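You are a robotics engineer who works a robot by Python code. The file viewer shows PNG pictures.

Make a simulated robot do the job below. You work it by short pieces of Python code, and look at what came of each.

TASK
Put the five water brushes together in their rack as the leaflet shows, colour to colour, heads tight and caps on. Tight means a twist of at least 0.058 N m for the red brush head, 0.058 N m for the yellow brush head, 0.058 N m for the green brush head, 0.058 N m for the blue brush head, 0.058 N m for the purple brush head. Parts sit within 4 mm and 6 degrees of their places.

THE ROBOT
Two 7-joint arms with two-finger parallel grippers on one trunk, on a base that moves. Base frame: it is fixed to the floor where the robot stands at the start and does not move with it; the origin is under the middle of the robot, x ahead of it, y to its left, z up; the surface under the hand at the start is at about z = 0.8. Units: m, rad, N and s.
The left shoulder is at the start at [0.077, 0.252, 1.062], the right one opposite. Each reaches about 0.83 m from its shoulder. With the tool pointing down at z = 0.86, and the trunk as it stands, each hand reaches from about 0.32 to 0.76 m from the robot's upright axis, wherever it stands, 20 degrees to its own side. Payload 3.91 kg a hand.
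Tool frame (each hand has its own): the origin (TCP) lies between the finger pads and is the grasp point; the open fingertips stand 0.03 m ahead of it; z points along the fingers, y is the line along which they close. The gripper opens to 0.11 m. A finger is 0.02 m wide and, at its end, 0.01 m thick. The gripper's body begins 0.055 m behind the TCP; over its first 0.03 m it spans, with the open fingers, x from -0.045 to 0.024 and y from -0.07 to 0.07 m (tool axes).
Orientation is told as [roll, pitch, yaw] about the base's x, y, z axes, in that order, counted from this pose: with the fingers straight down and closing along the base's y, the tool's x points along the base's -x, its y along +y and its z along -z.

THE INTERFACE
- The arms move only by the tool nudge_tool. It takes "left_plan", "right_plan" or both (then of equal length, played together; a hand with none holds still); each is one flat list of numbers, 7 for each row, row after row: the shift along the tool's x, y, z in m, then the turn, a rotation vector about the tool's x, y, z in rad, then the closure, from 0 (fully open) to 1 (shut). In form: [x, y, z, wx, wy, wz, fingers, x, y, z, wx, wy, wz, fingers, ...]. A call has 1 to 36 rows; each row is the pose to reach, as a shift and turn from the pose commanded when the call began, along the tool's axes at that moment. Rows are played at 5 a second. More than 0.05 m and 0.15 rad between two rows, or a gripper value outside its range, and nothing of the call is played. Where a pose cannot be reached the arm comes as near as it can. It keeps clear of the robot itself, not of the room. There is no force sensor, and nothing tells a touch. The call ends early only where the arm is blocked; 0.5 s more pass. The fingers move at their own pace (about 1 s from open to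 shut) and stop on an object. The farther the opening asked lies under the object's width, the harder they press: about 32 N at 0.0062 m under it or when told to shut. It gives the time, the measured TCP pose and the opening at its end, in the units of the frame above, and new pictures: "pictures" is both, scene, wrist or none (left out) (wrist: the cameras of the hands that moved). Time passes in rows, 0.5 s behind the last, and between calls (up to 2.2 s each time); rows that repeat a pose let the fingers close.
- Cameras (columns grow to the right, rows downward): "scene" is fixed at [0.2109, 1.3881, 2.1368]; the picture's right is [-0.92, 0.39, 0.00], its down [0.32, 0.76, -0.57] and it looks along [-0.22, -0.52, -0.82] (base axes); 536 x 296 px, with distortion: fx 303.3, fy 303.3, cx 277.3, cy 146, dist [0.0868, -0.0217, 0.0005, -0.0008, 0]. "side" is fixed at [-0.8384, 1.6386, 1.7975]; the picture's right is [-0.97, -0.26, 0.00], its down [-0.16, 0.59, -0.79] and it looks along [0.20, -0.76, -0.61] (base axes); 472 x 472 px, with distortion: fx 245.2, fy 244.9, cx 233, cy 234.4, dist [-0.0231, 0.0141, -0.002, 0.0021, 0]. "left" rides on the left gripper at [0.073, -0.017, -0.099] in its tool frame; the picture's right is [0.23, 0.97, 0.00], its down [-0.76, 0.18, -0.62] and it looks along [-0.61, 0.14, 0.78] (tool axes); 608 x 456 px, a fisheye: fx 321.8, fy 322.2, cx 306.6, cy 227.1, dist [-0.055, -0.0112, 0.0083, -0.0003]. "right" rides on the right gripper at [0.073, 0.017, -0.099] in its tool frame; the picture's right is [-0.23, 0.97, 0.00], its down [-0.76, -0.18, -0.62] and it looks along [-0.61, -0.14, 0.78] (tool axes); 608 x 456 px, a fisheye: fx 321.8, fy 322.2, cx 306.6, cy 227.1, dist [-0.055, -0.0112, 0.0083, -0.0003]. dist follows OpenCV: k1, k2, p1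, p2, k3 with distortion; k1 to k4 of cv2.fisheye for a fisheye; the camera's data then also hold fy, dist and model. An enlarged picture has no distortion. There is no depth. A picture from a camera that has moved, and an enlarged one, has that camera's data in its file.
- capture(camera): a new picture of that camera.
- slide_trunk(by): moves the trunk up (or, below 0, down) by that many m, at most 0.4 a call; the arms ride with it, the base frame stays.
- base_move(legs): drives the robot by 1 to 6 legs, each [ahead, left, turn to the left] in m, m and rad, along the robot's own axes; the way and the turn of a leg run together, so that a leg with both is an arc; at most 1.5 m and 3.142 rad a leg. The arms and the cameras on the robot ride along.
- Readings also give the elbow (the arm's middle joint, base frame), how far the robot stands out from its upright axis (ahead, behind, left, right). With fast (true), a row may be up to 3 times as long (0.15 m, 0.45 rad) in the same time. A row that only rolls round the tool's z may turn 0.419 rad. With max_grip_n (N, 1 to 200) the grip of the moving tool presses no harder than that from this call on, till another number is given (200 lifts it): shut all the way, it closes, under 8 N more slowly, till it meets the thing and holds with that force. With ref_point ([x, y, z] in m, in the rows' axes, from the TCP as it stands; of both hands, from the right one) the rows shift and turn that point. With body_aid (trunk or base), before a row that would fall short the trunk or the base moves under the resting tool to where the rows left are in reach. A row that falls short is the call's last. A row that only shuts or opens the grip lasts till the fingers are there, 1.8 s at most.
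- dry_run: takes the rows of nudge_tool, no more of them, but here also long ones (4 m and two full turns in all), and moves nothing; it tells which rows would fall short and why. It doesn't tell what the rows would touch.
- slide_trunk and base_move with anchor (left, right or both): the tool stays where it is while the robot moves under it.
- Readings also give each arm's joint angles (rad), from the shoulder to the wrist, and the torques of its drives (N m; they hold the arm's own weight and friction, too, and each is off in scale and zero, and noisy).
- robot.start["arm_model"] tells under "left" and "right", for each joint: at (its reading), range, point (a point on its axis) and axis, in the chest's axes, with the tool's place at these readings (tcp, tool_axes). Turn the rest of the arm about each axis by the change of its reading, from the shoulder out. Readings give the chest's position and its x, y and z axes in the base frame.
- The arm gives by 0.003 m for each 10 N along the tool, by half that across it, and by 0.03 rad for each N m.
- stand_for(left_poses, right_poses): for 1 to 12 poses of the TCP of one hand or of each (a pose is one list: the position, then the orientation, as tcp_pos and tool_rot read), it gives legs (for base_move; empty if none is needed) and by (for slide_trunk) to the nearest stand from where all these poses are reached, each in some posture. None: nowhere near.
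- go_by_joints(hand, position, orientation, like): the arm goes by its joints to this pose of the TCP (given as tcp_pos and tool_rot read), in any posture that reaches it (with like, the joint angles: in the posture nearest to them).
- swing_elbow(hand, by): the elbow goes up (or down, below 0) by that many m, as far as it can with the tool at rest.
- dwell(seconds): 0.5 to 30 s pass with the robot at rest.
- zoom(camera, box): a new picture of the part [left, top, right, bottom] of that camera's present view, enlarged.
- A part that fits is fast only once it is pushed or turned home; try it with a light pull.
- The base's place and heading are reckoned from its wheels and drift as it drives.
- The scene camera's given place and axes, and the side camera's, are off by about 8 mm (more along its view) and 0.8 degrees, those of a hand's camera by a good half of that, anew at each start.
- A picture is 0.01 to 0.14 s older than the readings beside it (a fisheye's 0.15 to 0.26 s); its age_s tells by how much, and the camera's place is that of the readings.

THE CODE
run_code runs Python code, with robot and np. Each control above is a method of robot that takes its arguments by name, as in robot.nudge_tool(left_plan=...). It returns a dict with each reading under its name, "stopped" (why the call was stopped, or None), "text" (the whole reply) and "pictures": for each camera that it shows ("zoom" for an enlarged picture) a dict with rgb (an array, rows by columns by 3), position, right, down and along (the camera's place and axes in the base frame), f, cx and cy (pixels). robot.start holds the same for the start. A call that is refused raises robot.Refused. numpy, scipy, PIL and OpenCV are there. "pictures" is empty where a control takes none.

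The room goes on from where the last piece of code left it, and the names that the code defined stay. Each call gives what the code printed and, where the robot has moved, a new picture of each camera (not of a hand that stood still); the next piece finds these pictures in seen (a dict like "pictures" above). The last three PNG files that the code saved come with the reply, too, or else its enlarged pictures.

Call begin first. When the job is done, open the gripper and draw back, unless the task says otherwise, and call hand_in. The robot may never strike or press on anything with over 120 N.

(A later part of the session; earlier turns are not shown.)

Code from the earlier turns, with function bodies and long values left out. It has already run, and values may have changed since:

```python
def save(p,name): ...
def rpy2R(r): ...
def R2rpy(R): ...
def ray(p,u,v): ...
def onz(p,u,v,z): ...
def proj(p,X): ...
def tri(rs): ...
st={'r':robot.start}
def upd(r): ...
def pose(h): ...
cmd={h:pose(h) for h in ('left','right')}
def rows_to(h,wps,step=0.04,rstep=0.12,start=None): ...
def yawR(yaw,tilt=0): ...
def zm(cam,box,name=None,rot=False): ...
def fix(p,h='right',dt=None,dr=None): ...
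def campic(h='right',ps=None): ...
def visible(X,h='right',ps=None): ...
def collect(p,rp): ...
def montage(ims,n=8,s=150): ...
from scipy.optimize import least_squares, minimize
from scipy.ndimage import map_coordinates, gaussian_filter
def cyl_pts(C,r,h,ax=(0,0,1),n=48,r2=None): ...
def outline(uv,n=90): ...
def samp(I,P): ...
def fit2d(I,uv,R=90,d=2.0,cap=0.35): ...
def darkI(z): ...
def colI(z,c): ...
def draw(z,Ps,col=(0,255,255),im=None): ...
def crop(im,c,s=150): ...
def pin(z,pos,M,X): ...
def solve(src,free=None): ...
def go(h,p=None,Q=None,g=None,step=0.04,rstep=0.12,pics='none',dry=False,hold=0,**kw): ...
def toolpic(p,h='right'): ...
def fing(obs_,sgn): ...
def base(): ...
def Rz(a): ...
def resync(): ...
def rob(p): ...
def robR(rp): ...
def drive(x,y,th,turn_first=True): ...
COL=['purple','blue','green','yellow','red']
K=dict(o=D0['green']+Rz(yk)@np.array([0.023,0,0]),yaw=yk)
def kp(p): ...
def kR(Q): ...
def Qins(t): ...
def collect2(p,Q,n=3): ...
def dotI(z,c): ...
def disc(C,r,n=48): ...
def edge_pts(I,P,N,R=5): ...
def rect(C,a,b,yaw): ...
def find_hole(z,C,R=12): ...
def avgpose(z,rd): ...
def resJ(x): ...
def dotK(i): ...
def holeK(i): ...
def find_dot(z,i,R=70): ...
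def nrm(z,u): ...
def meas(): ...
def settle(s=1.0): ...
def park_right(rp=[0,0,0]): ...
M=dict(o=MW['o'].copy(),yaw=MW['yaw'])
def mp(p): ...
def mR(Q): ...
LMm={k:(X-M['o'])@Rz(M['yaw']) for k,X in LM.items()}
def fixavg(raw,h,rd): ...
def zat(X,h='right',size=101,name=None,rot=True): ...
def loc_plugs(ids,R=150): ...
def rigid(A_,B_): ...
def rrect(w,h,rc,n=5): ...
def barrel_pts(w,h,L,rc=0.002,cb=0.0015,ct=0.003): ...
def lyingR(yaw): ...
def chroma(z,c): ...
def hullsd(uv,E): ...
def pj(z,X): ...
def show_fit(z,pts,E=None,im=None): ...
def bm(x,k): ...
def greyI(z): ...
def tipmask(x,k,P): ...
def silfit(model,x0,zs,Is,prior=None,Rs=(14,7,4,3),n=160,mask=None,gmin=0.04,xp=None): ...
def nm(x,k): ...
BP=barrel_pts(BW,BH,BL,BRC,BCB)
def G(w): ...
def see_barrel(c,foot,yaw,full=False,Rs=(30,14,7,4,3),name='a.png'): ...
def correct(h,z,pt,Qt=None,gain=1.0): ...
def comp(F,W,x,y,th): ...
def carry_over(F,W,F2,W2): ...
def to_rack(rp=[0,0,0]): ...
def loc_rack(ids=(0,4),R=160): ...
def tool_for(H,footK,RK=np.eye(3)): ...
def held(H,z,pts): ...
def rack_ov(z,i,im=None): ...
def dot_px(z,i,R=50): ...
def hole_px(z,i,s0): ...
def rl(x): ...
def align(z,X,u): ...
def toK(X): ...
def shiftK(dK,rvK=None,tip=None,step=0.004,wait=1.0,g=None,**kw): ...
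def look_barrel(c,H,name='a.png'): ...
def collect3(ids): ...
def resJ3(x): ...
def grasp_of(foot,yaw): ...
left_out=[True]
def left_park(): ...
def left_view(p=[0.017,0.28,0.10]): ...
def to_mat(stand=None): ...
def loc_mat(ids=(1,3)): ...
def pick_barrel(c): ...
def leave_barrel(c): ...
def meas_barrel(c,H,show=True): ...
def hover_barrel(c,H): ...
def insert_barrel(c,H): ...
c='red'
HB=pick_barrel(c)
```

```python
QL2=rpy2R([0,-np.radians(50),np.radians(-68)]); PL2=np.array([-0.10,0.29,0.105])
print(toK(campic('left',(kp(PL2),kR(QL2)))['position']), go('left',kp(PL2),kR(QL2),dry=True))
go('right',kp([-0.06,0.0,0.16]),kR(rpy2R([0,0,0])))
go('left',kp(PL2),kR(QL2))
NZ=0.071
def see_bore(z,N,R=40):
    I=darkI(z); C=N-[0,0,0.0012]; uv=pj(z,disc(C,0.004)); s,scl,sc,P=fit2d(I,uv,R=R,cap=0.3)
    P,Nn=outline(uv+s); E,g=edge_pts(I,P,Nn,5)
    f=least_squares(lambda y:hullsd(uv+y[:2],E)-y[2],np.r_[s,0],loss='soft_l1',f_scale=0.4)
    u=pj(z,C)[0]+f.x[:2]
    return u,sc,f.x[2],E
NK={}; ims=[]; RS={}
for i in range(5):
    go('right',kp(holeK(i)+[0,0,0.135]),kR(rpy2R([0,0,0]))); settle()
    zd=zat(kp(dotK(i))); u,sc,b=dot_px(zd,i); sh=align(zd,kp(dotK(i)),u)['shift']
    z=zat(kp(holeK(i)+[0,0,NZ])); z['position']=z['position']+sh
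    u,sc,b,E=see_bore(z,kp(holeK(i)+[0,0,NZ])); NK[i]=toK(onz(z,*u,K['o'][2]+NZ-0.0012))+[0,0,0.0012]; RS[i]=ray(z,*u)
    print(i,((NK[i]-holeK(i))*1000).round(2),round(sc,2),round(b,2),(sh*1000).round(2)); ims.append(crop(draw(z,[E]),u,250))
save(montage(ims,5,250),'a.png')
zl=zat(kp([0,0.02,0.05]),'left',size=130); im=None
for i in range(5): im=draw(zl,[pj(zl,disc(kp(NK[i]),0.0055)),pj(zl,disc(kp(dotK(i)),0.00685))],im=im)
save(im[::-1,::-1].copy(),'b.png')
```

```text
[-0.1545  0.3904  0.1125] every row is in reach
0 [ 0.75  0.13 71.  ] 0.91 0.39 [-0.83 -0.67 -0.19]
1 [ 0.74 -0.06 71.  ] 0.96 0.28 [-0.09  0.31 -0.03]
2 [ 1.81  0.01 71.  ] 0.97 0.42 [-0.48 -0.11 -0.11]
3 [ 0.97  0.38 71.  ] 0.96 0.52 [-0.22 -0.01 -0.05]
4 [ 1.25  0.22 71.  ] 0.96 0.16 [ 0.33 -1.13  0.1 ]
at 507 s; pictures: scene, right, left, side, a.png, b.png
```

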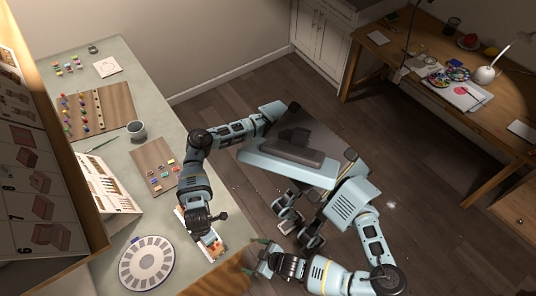

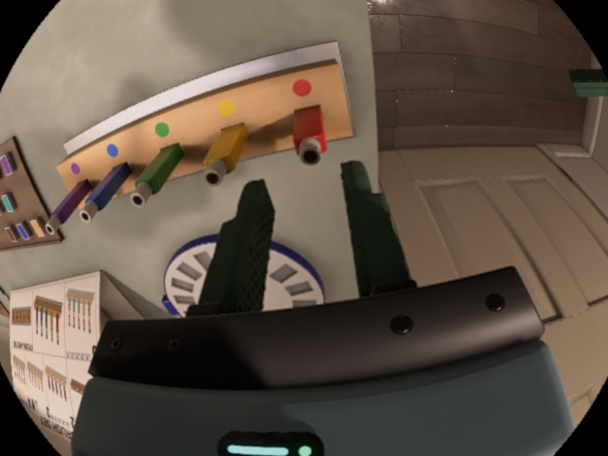

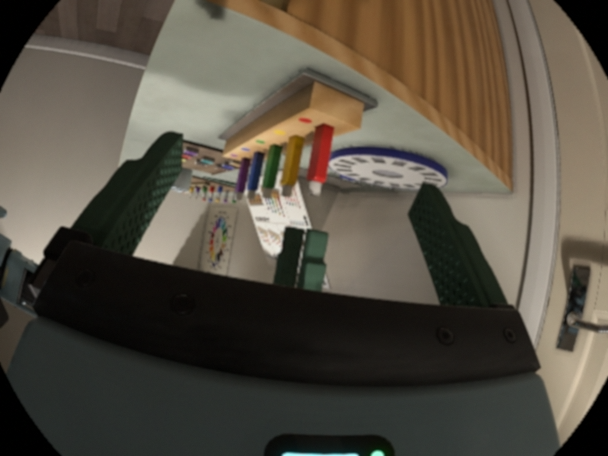

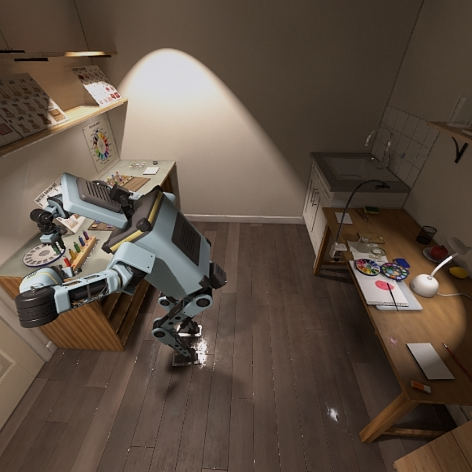

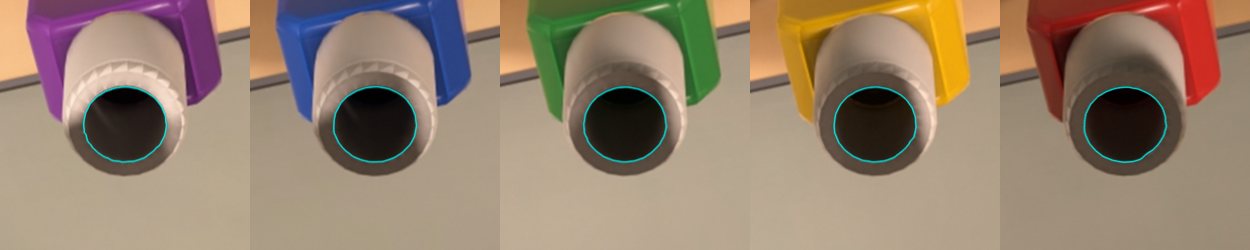

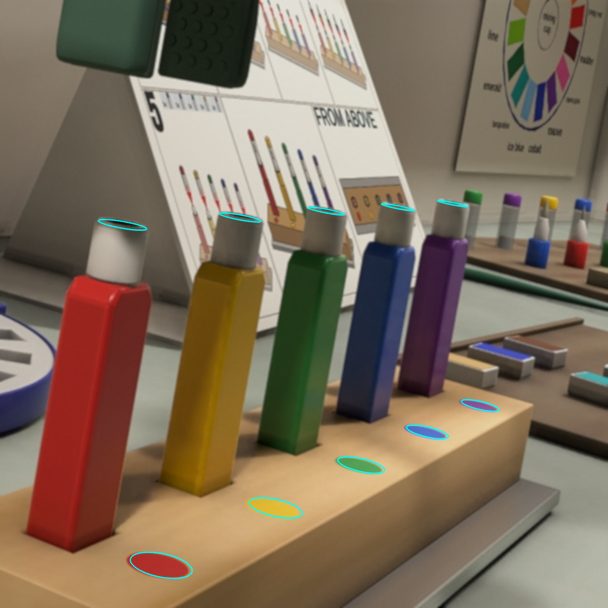

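```python
for i in (4,2):
    go('right',kp(holeK(i)+[0.09,-0.0,0.135]),kR(rpy2R([0,0.35,0]))); settle()
    zd=zat(kp(dotK(i))); u,sc,b=dot_px(zd,i); sh=align(zd,kp(dotK(i)),u)['shift']
    z=zat(kp(holeK(i)+[0,0,NZ])); z['position']=z['position']+sh
    u,sc,b,E=see_bore(z,kp(holeK(i)+[0,0,NZ])); X,e=tri([RS[i],ray(z,*u)])
    print(i,((toK(X)-holeK(i))*1000).round(2),e,round(sc,2),round(b,2),(sh*1000).round(2),toK(z['position'])); save(draw(z,[E]),'a.png')
go('right',kp([-0.03,0.0,0.18]),kR(rpy2R([0,0,0])))
zl=zat(kp([0,0.09,0.06]),'left',size=60); im=None
for i in range(5): im=draw(zl,[pj(zl,disc(kp(NK[i]),0.0055))],im=im)
save(im[::-1,::-1].copy(),'b.png')
```

```text
OFF 0.02838520088637487 0.10201712046909021 t: 508.1
left_tcp_pos: [0.1794, 1.0738, 0.9456]
left_tool_rot: [0.007, -0.869, -0.946]
left_grip_width: 0.1102
left_joint angles: [-0.333, 2.229, 0.754, 2.234, 1.957, -0.281, -0.248]
left_joint torque ... ut the tool's z of: [5.585, -0.349]
trunk travel left (down, up): [-0.335, 0.179]
robot x, y, heading: [-0.2376, 0.8348, 0.25]
stands out: [0.733, 0.31, 0.579, 0.317]
chest position: [-0.1813, 0.8475, 1.0789]
chest axes: [[0.8231, 0.2107, -0.5274], [-0.2478, 0.9688, 0.0002], [0.511, 0.1305, 0.8496]]
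4 [ 0.37  0.4  71.61] [0.0, 0.0] 0.99 0.25 [ 0.82 -1.02  0.01] [0.0119 0.1377 0.2495]
OFF 0.07249487151886531 0.06405807803926579 t: 510.0
left_tcp_pos: [0.1792, 1.0741, 0.9452]
left_tool_rot: [0.007, -0.869, -0.946]
left_grip_width: 0.1102
left_joint angles: [-0.344, 2.234, 0.747, 2.231, 1.95, -0.271, -0.25]
left_joint torques: ... n about the tool's z of: [5.76, -0.175]
trunk travel left (down, up): [-0.335, 0.179]
robot x, y, heading: [-0.2376, 0.8349, 0.252]
stands out: [0.748, 0.309, 0.579, 0.316]
chest position: [-0.1826, 0.8479, 1.0831]
chest axes: [[0.825, 0.2111, -0.5243], [-0.248, 0.9688, 0.0], [0.5079, 0.13, 0.8515]]
2 [ 0.5   0.34 72.46] [0.0001, 0.0001] 0.98 0.07 [ 0.04 -1.42  0.55] [0.0257 0.0878 0.2503]
at 513 s; pictures: scene, right, side, a.png, b.png
```

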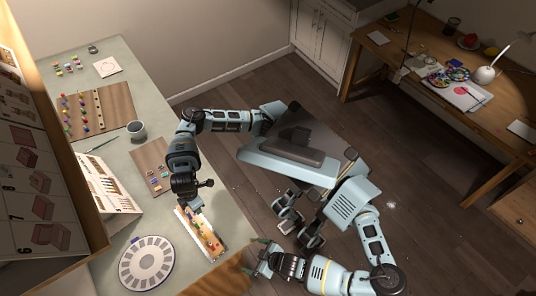

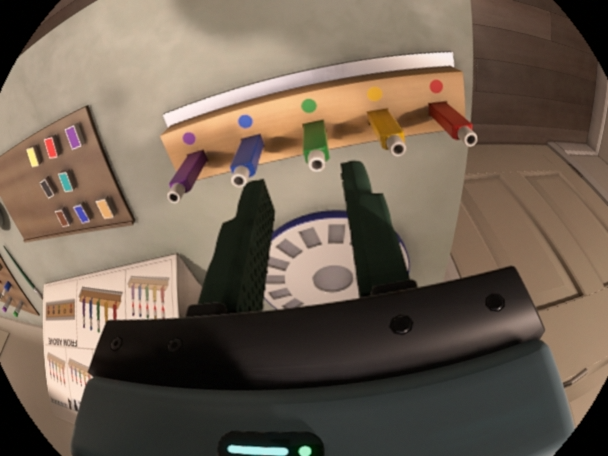

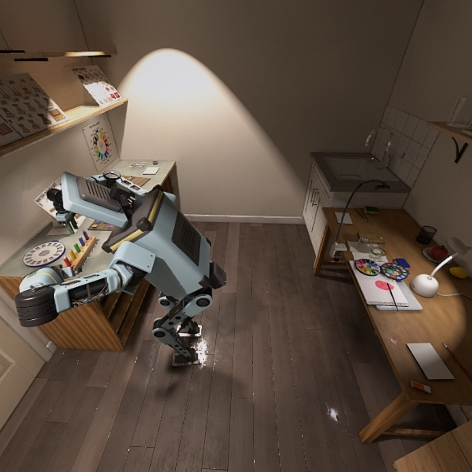

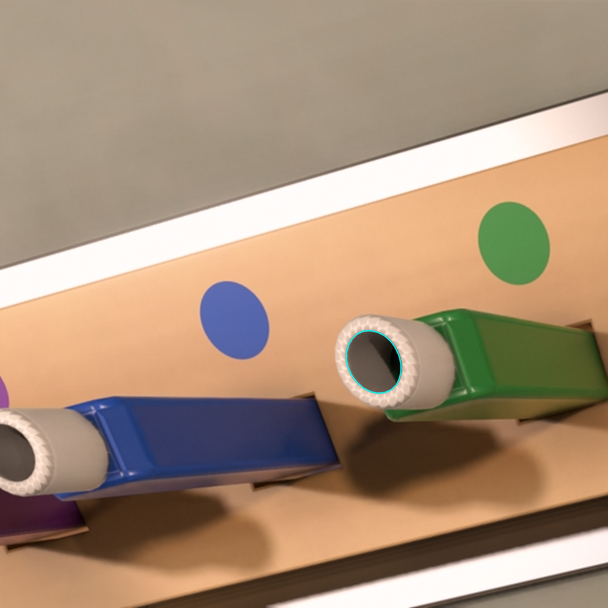

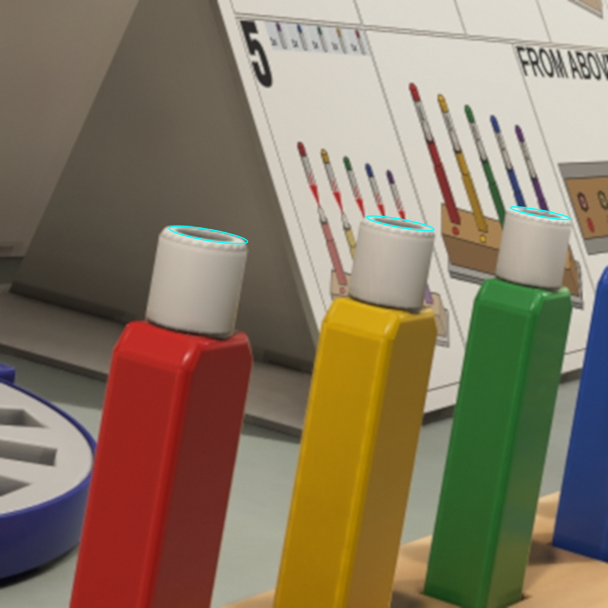

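```python
NZ=0.0718
for i in range(5):
    o,d=RS[i]; NK[i]=toK(o+d*(K['o'][2]+NZ-o[2])/d[2]); print((NK[i]-holeK(i))*1000)
def left_park():
    if left_out[0]:
        go('left',kp([-0.14,0.38,0.2]),kR(QL2)); go('left',rob([0.33,0.30,1.10]),robR([0,0,0.17])); left_out[0]=False
def left_view2(p=PL2,Q=QL2):
    go('left',kp(p+[-0.04,0.08,0.08]),kR(Q)); go('left',kp(p),kR(Q)); left_out[0]=True
PR,PH=0.00585,0.0074; TIP=0.0305
def see_plug(X,R=30,size=101):
    z=zat(X,size=size); I=darkI(z); s,scl,sc,P=fit2d(I,pj(z,cyl_pts(X,PR,PH)),R=R); Xn=onz(z,*(pj(z,X)[0]+s),X[2])
    print('plug seen',((Xn-X)*1000).round(1),round(sc,2),round(scl,1)); save(draw(z,[P]),'a.png'); assert sc>0.6 and abs(scl)<6
    return Xn,z
def find_plug(k):
    go('right',mp(LMm[f'p{k}']*[1,1,0]+[-0.01,0,0.94]),mR(rpy2R([0,0,0])),g=0.0); settle()
    X0=mp(LMm[f'p{k}']); X,z=see_plug(X0,R=170,size=130); M['o'][:2]+=(X-X0)[:2]; return X
SA=(-0.005,0.06,0.12)
to_mat(); X=find_plug(0)
Qd=mR(rpy2R([0,0,0])); pg=X+[0,0,PH/2-0.0055+TIP]
go('right',pg+[0,0,0.012],Qd,g=G(0.028),step=0.02); settle(); X,z=see_plug(X); print((X+[0,0,PH/2-0.0055+TIP]-z['tcp'])*1000)
```

```text
[-0.2032  0.3512 71.8   ]
[-0.2169  0.1436 71.8   ]
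[ 0.8462  0.2259 71.8   ]
[ 0.0197  0.5795 71.8   ]
[ 0.2838  0.4295 71.8   ]
base [-0.0392  0.0703  0.041 ] t 527.1
plug seen [-11.2 -12.2   0. ] 0.82 1.3
plug seen [-1.3  0.9  0. ] 0.54 1.5
Traceback (most recent call last):
  File "code58", line 21, in <module>
    go('right',pg+[0,0,0.012],Qd,g=G(0.028),step=0.02); settle(); X,z=see_plug(X); print((X+[0,0,PH/2-0.0055+TIP]-z['tcp'])*1000)
                                                                      ~~~~~~~~^^^
  File "code58", line 13, in see_plug
    print('plug seen',((Xn-X)*1000).round(1),round(sc,2),round(scl,1)); save(draw(z,[P]),'a.png'); assert sc>0.6 and abs(scl)<6
                                                                                                          ^^^^^^^^^^^^^^^^^^^^^
AssertionError
at 533 s; pictures: scene, right, left, side, a.png
```

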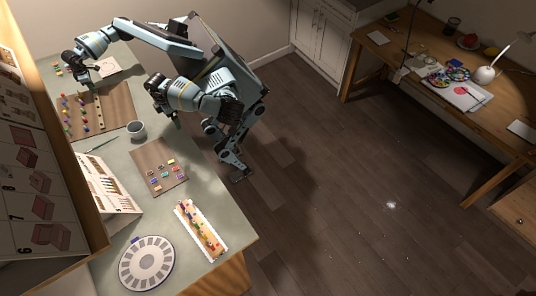

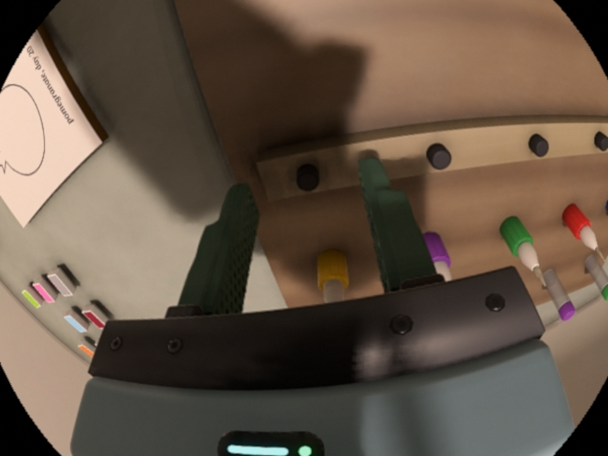

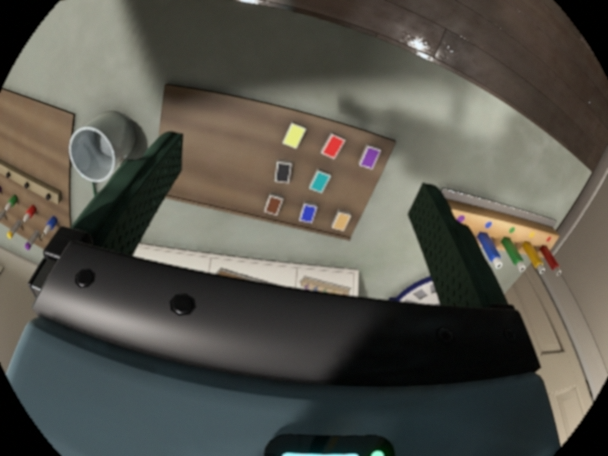

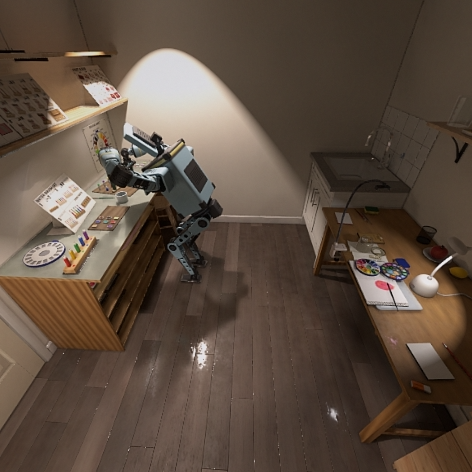

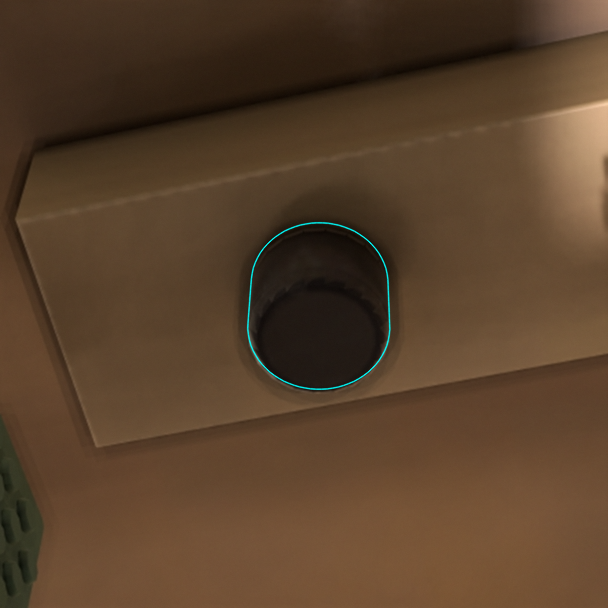

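```python
print('w',st['r']['right_grip_width']); settle(); print('w',st['r']['right_grip_width'])
def plug_pts(X,ax=(0,0,1)): return np.vstack([cyl_pts(X,PR+0.00005,PH-0.0012,ax),cyl_pts(X,PR-0.0006,PH+0.0003,ax)])
def see_plug(X,R=30,size=101):
    z=zat(X,size=size); I=darkI(z); s,scl,sc,P=fit2d(I,pj(z,plug_pts(X)),R=R); Xn=onz(z,*(pj(z,X)[0]+s),X[2])
    print('plug seen',((Xn-X)*1000).round(1),round(sc,2),round(scl,1)); save(draw(z,[P]),'a.png'); assert sc>0.4 and abs(scl)<6
    return Xn,z
GP=np.array([0,0,PH/2-0.0055+TIP])
go('right',g=G(0.028)); settle(); print('w',st['r']['right_grip_width'])
X,z=see_plug(X)
for it in range(4):
    p,Q=correct('right',z,X+GP+[0,0,0.003 if it==0 else 0],Qd if it==0 else None,gain=1 if it<2 else 0.7); go('right',p,Q,step=0.005); settle()
    X,z=see_plug(X); d=X+GP-z['tcp']; print('  to go',(d*1000).round(2))
    if it and np.abs(d).max()<0.0007: break
```

```text
w 0.0439
w 0.0283
w 0.0283
plug seen [-0.7  1.3  0. ] 0.52 4.1
plug seen [0.6 0.  0. ] 0.51 4.3
  to go [ 0.33 -0.09 -3.22]
plug seen [ 0.4 -0.5  0. ] 0.51 3.4
  to go [-0.51  0.41  0.35]
at 539 s; pictures: scene, right, side, a.png
```

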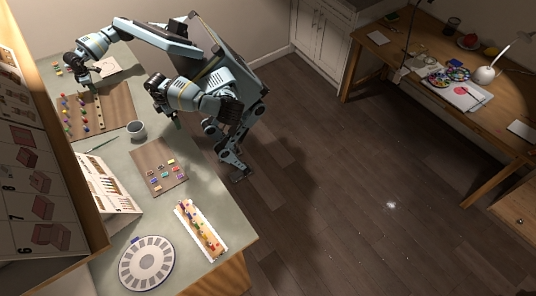

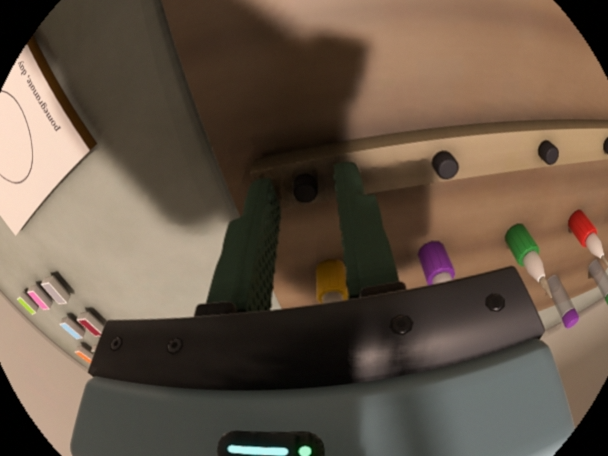

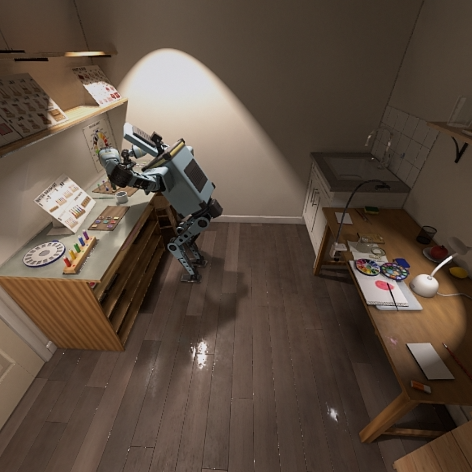

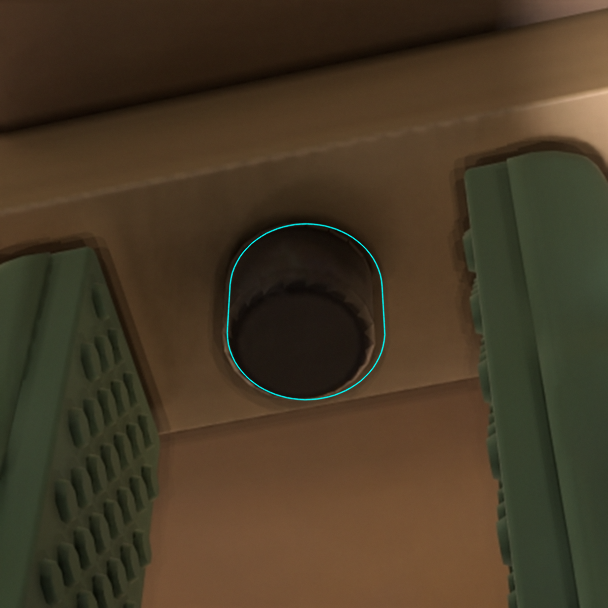

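```python
HP=dict(t=z['Q'].T@(X-z['tcp'])); print(HP)
go('right',g=1.0,max_grip_n=15); settle(); print('w',st['r']['right_grip_width'])
z=zat(X,name='a.png')
go('right',cmd['right'][0]+[0,0,0.02],step=0.004); go('right',cmd['right'][0]+[0,0,0.06]); settle(); print('w',st['r']['right_grip_width'])
go('right',rob([0.45,-0.15,1.04]),robR([0,0,0])); settle()
p,Q=pose('right'); zp=zat(p+Q@np.array([0,0,0.033]),size=70,name='b.png')
```

```text
{'t': array([0.0007, 0.0003, 0.0283])}
w 0.0111
w 0.0111
at 547 s; pictures: scene, right, side, a.png, b.png
```

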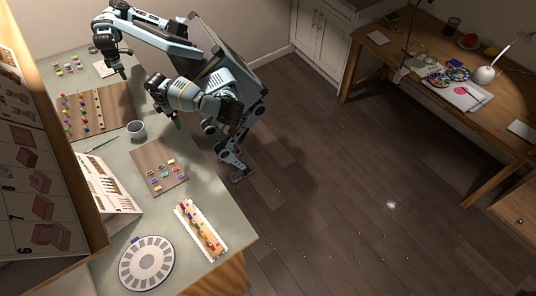

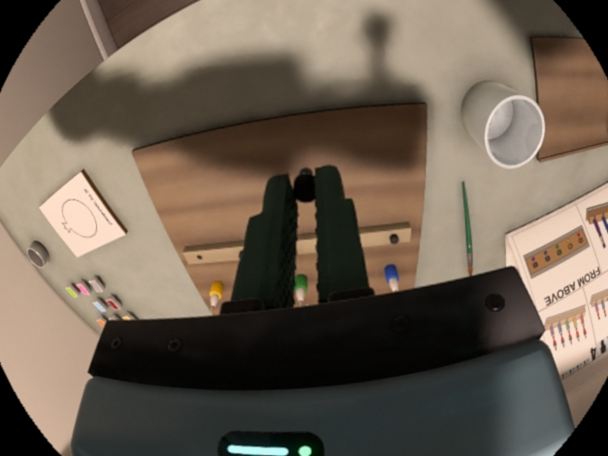

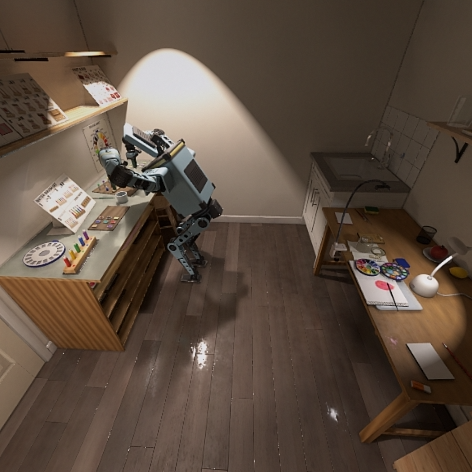

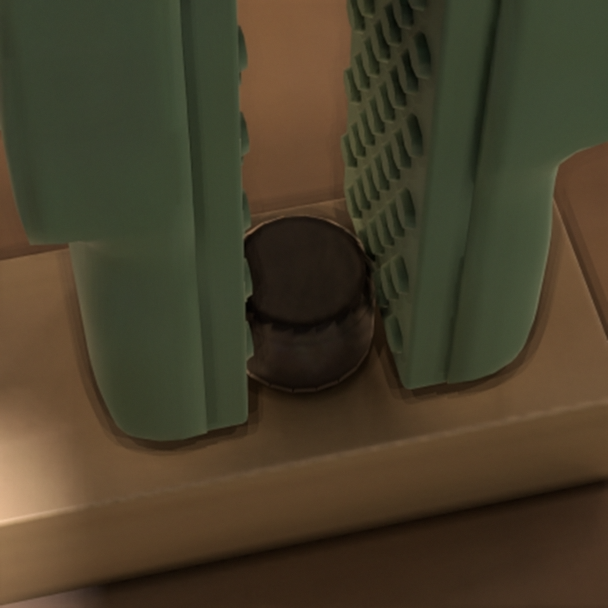

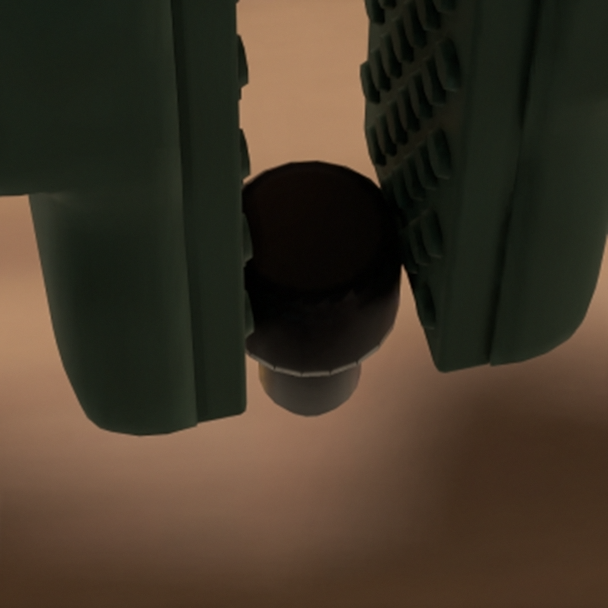

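```python
SB=(-0.245+0.05,0.80+0.016+0.02,0.305)
def arrive(z=0.19):
    to_rack(); go('right',kp([-0.02,0,z]),kR(rpy2R([0,0,0]))); settle(); loc_rack((0,4)); left_view2()
arrive()
i=0; Qd=kR(rpy2R([0,0,0]))
go('right',kp(NK[i]+[0,0,0.07]),Qd); go('right',kp(NK[i]+[0,0,0.052]),Qd,step=0.01); settle()
zr=zat(kp(NK[i]+[0,0,0.008]),size=80); zl=zat(kp(NK[i]+[0,0,0.008]),'left',size=60)
Xp=zr['tcp']+zr['Q']@HP['t']
save(np.hstack([draw(z_,[pj(z_,disc(kp(NK[i]),0.004)),outline(pj(z_,plug_pts(Xp)))[0]])[::-1,::-1] for z_ in (zr,zl)]),'a.png'); print(st['r']['text'])
```

```text
base [-0.1876  0.871   0.239 ] t 555.9
dot 0 1.0 6.85 [18.5  8.   0. ]
dot 4 0.99 6.78 [22.   9.5  0. ]
rack [0.3577 0.8147 0.8389] 13.3 0.31
t: 565.2
left_tcp_pos: [0.1929, 1.0716, 0.9433]
left_tool_rot: [0.001, -0.871, -0.952]
left_grip_width: 0.1102
left_joint angles: [-0.332, 2.232, 0.773, 2.405, 1.361, -0.279, 0.394]
left_joint torques: [11.73, 3.23, 6.06, -1.34, -0.06, 0.69, 0.09]
left_elbow: [-0.0491, 1.421, 1.195]
right_tcp_pos: [0.3846, 0.6977, 0.9621]
right_tool_rot: [-0.001, 0.001, 0.234]
right_grip_width: 0.0111
right_joint angles: [2.389, 0.958, -1.679, 1.785, -1.4, 1.648, -2.314]
right_joint torques: [13.81, -2.22, 7.95, -1.32, 0.1, 0.28, 0.09]
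right_elbow: [0.2105, 0.4447, 1.1227]
trunk travel left (down, up): [-0.333, 0.181]
robot x, y, heading: [-0.1876, 0.8708, 0.239]
stands out: [0.566, 0.31, 0.578, 0.578]
chest position: [-0.1303, 0.884, 1.0813]
chest axes: [[0.8268, 0.1999, -0.5258], [-0.235, 0.972, 0.0], [0.5111, 0.1236, 0.8506]]
at 565 s; pictures: scene, right, left, side, a.png
```

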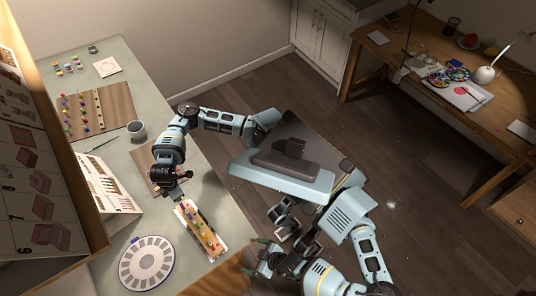

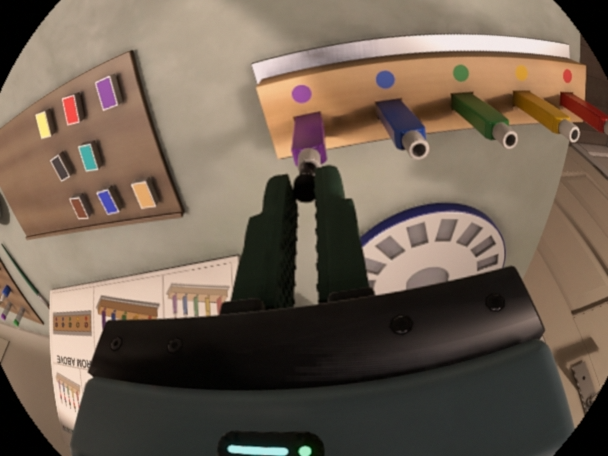

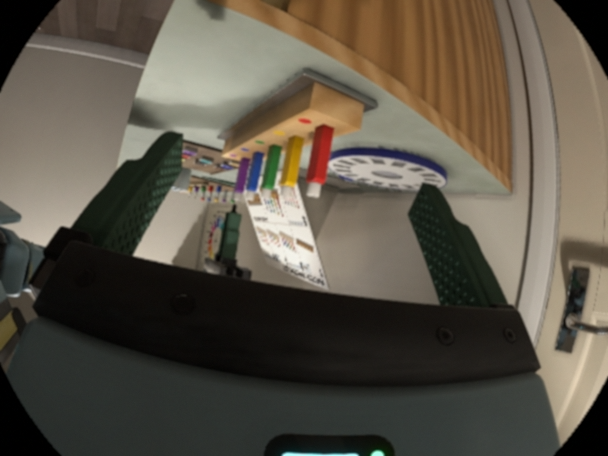

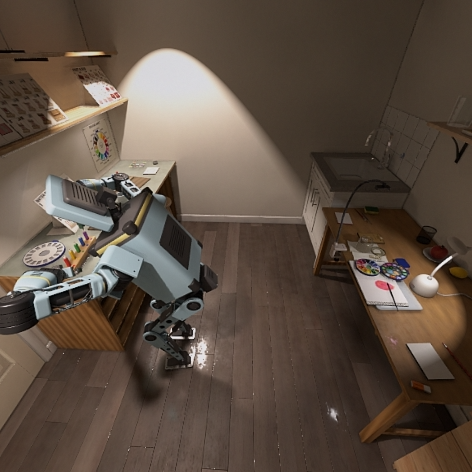

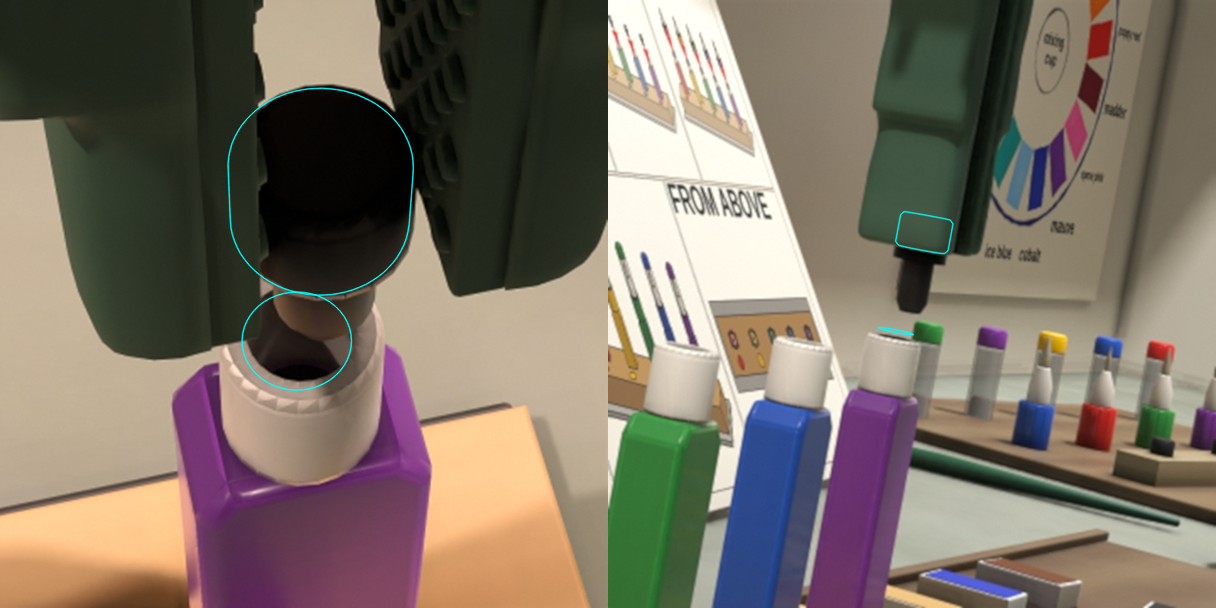

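```python
def barrel_up(i):
    f=kp(holeK(i)+[0,0,-0.03]); N=kp(NK[i]); a=(N-f)/np.linalg.norm(N-f); y=Rz(K['yaw'])[:,1]; xx=np.cross(y,a); xx/=np.linalg.norm(xx)
    R=np.stack([xx,np.cross(a,xx),a],1); return BP@R.T+N-a*0.1009,a
def shift_pic(z,sh):
    q=dict(z); q['position']=z['position']+sh; q['tcp']=z['tcp']+sh; return q
def right_aligned(i,X=None,size=101):
    zd=zat(kp(dotK(i))); u,sc,b=dot_px(zd,i); assert sc>0.7; zd=align(zd,kp(dotK(i)),u)
    if X is None: return zd
    return shift_pic(zat(X,size=size),zd['shift'])
def left_aligned(i,dz=0.0,size=None):
    N=kp(NK[i]); zl=zat(N+[0,0,dz],'left',size=size or [60,62,68,78,92][i]); pts,a=barrel_up(i); I=chroma(zl,COL[i])
    sh=lambda x:zl['right']*x[0]+zl['down']*x[1]
    uv=pj(zl,pts); u=pj(zl,[N-a*0.0132,N-a*0.04]); e=(u[1]-u[0])/np.linalg.norm(u[1]-u[0]); wpx=0.0065*zl['f']/((N-zl['position'])@zl['along'])
    P,Nn=outline(uv,300); t=(P-u[0])@e; lat=np.abs((P-u[0])@[e[1],-e[0]]); ok=(t<np.linalg.norm(u[1]-u[0]))&((t>0.3*wpx)|(lat>0.0*wpx)); P,Nn=P[ok],Nn[ok]
    I2=gaussian_filter(I,1.5); g=np.arange(-36,37,2.); Gd=np.stack(np.meshgrid(g,g),-1).reshape(-1,2)
    sc=np.clip(samp(I2,Gd[:,None]+P-3*Nn)-samp(I2,Gd[:,None]+P+3*Nn),-0.3,0.3).mean(1); s=Gd[np.argmax(sc)]
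    for R in (5,3):
        E,gg=edge_pts(I,P+s,Nn,R); k=gg>0.03
        s=least_squares(lambda y:np.sum((E[k]-P[k]-y)*Nn[k],1),s,loss='cauchy',f_scale=0.8).x
    return align(zl,N-a*0.0132,u[0]+s)
def neck_ov(z,i,im=None):
    pts,a=barrel_up(i); N=kp(NK[i])
    return draw(z,[pj(z,disc(N,0.004)),outline(pj(z,pts))[0],outline(pj(z,cyl_pts(N-a*0.0066,0.006,0.0132,a)))[0]],(255,255,0),im=im)
SR,SL=0.00365,0.012
def stem_pts(T): return np.vstack([cyl_pts(T+[0,0,0.007],SR,0.010),cyl_pts(T+[0,0,0.001],SR-0.0014,0.002)])
def meas_plug(i,T_tool):
    N=kp(NK[i]); zr=right_aligned(i,N+[0,0,0.008],80); zl=left_aligned(i)
    T0=zr['tcp']+zr['Q']@T_tool; ex=Rz(K['yaw'])[:,0]
    mod=lambda x,k: stem_pts(T0+ex*x[0]+[0,0,x[1]])
    def mask(x,k,P):
        u=pj(zl,[T0+ex*x[0]+[0,0,x[1]+h] for h in (0,0.009)]); return (P-u[1])@(u[0]-u[1])>0
    x,e,Es=silfit(mod,np.zeros(2),[zl],[darkI(zl)],prior=[0.003,0.003],Rs=(12,7,4,3),mask=mask,n=120)
    T=T0+ex*x[0]+[0,0,x[1]]; err=toK(T)-NK[i]
    print('tip-neck mm',(err*1000).round(2),'left corr',(x*1000).round(2),'fit',round(e,2))
    Xp=zr['tcp']+zr['Q']@HP['t']
    save(np.hstack([neck_ov(zr,i,show_fit(zr,plug_pts(Xp),im=show_fit(zr,stem_pts(T))))[::-1,::-1],neck_ov(zl,i,show_fit(zl,mod(x,0),Es[0]))[::-1,::-1]]),'a.png')
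    return err,zr['Q'].T@(T-zr['tcp'])
TT=np.array([HP['t'][0],0,HP['t'][2]+PH/2+SL])
err,TT=meas_plug(i,TT); print(TT)
```

```text
tip-neck mm [-1.56 -0.86  7.37] left corr [ 1.02 -0.03] fit 0.51
[-0.0003 -0.      0.0441]
at 565 s; pictures: a.png
```

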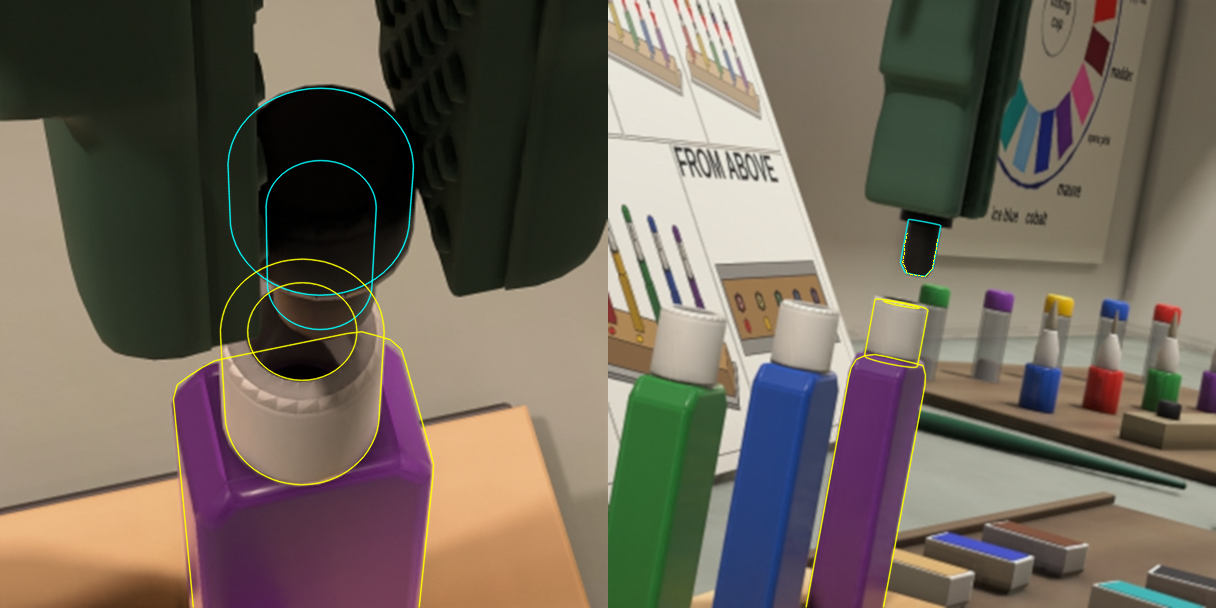

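```python
BIAS=np.array([-0.00025,-0.0003,-0.0005])
def centre(meas,err,zt=0.002,tol=0.0005,n=6):
    tgt=np.array([0,0,zt])
    for it in range(n):
        if it and np.all(np.abs(err[:2])<tol) and abs(err[2]-zt)<0.0012: break
        shiftK((tgt-err)*(1 if it==0 else 0.7)); err=meas()
    assert np.abs(err[:2]).max()<0.001
    return err
def mplug():
    global TT
    e,TT=meas_plug(i,TT); return e+BIAS
err=centre(mplug,err+BIAS)
def look_plug(i,name='b.png'):
    N=kp(NK[i]); zr=right_aligned(i,N+[0,0,0.004],80); zl=left_aligned(i)
    T=zr['tcp']+zr['Q']@TT; Tc=cmd['right'][0]+cmd['right'][1]@TT; F=toK(T)-NK[i]; Fc=toK(Tc)-NK[i]
    print('tip',(F*1000).round(2),'commanded',(Fc*1000).round(2),st['r']['right_joint torques'],st['r']['right_grip_width'])
    save(np.hstack([neck_ov(zr,i,show_fit(zr,plug_pts(zr['tcp']+zr['Q']@HP['t'])))[::-1,::-1],zl['rgb'][::-1,::-1]]),name); return F,Fc
look_plug(i); shiftK([0,0,-0.006],step=0.0015); look_plug(i,'c.png');
```

```text
tip-neck mm [ 0.31 -0.41  2.4 ] left corr [-0.55  0.03] fit 0.41
tip-neck mm [0.95 0.35 2.39] left corr [-0.1  0.4] fit 0.45
tip-neck mm [0.95 0.32 2.41] left corr [ 0.01 -0.02] fit 0.46
tip-neck mm [-0.42  0.15  2.41] left corr [ 0.22 -0.54] fit 0.43
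tip-neck mm [-0.43  0.18  2.39] left corr [ 0.01 -0.01] fit 0.48
tip-neck mm [0.99 0.25 2.36] left corr [-0.16  0.73] fit 0.48
tip [0.98 0.24 2.36] commanded [1.49 1.8  3.99] [13.52, -1.81, 8.21, -1.01, 0.18, 0.3, 0.03] 0.0111
tip [ 0.74 -0.01 -3.33] commanded [ 1.49  1.8  -2.01] [13.27, -1.78, 8.15, -1.15, 0.08, 0.3, -0.04] 0.0111
at 576 s; pictures: scene, right, side, a.png, b.png, c.png
```

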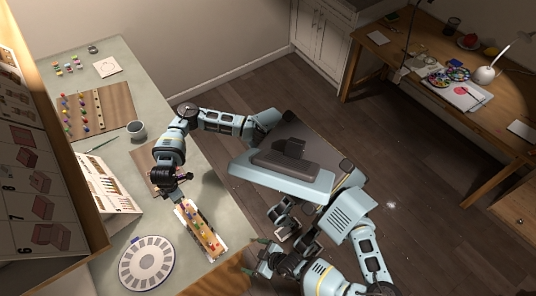

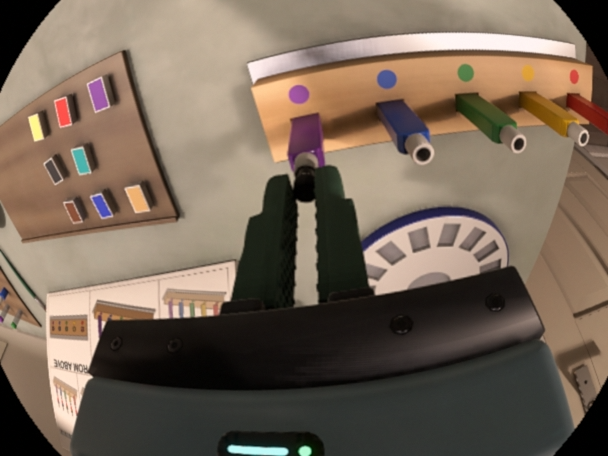

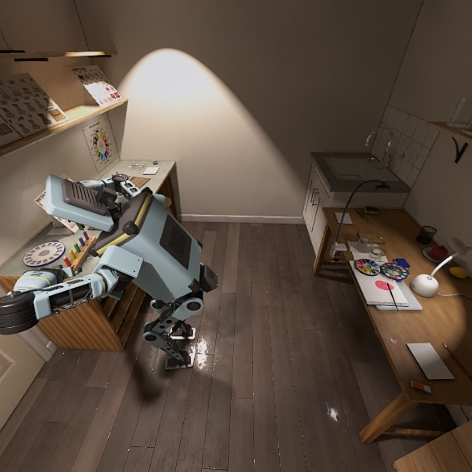

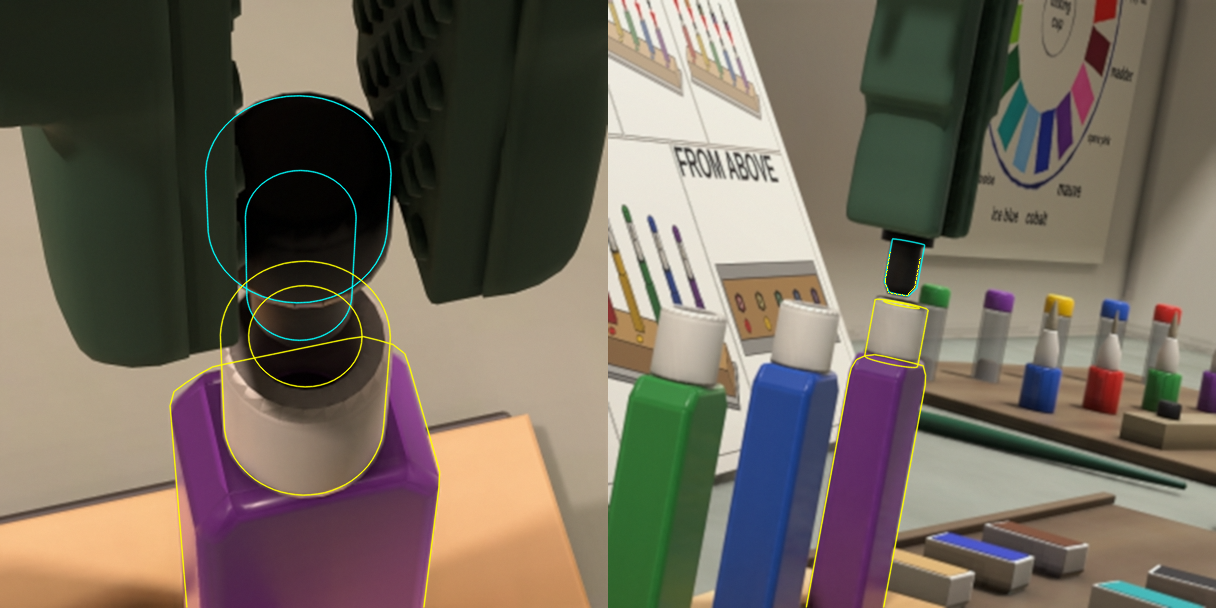

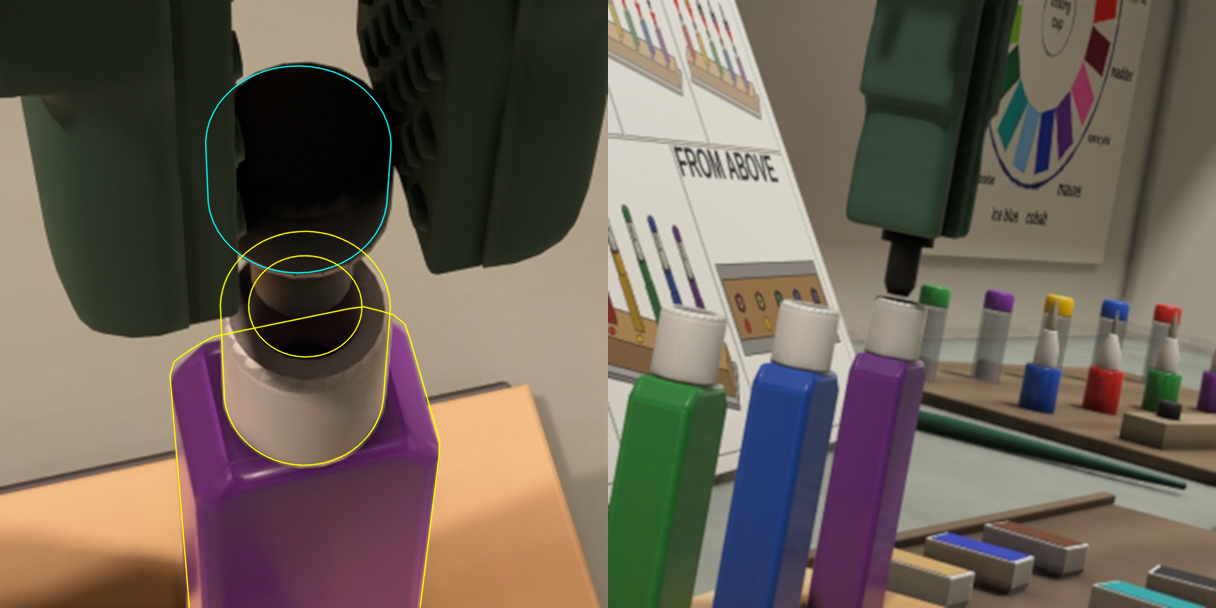

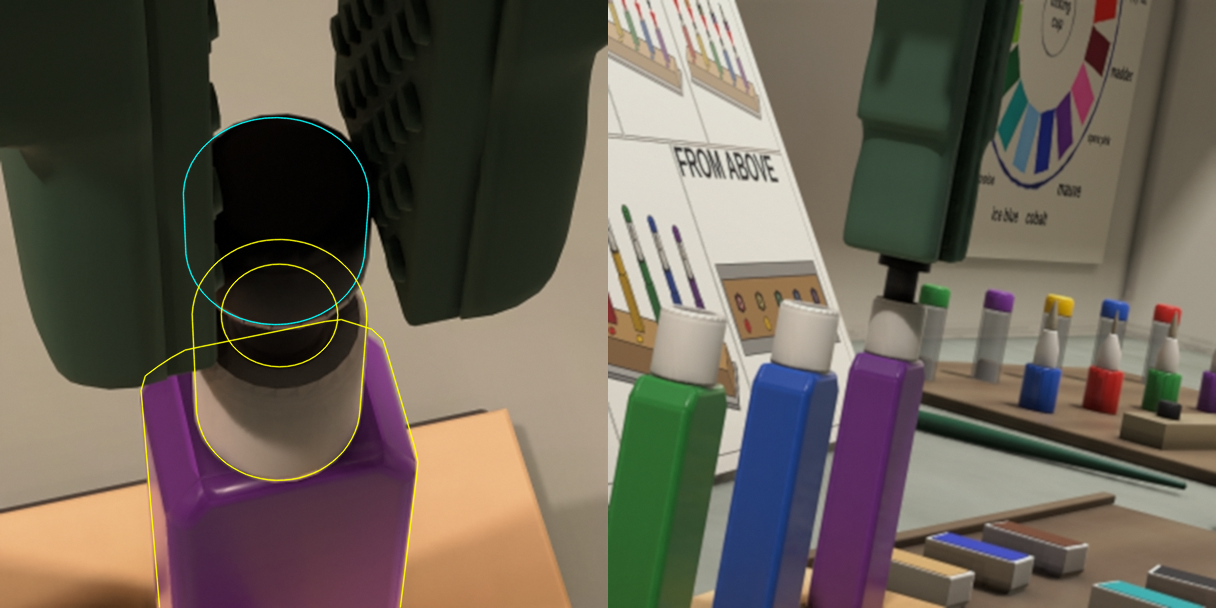

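```python
shiftK([-0.0004,0,-0.005],step=0.0015); look_plug(i,'a.png')
shiftK([0,0,-0.003],step=0.001); look_plug(i,'b.png')
shiftK([0,0,-0.003],step=0.001); look_plug(i,'c.png');
```

```text
tip [ 0.13  0.49 -8.35] commanded [ 1.09  1.8  -7.01] [13.11, -2.59, 7.55, -1.27, 0.17, 0.29, 0.01] 0.0111
tip [  0.1    0.73 -10.37] commanded [  1.09   1.8  -10.01] [11.88, -2.19, 7.0, -1.16, 0.21, 0.39, -0.04] 0.0111
tip [  0.23   1.12 -10.56] commanded [  1.09   1.8  -13.01] [10.6, -2.69, 6.16, -0.54, 0.12, 0.26, -0.03] 0.0111
at 582 s; pictures: scene, right, side, a.png, b.png, c.png
```

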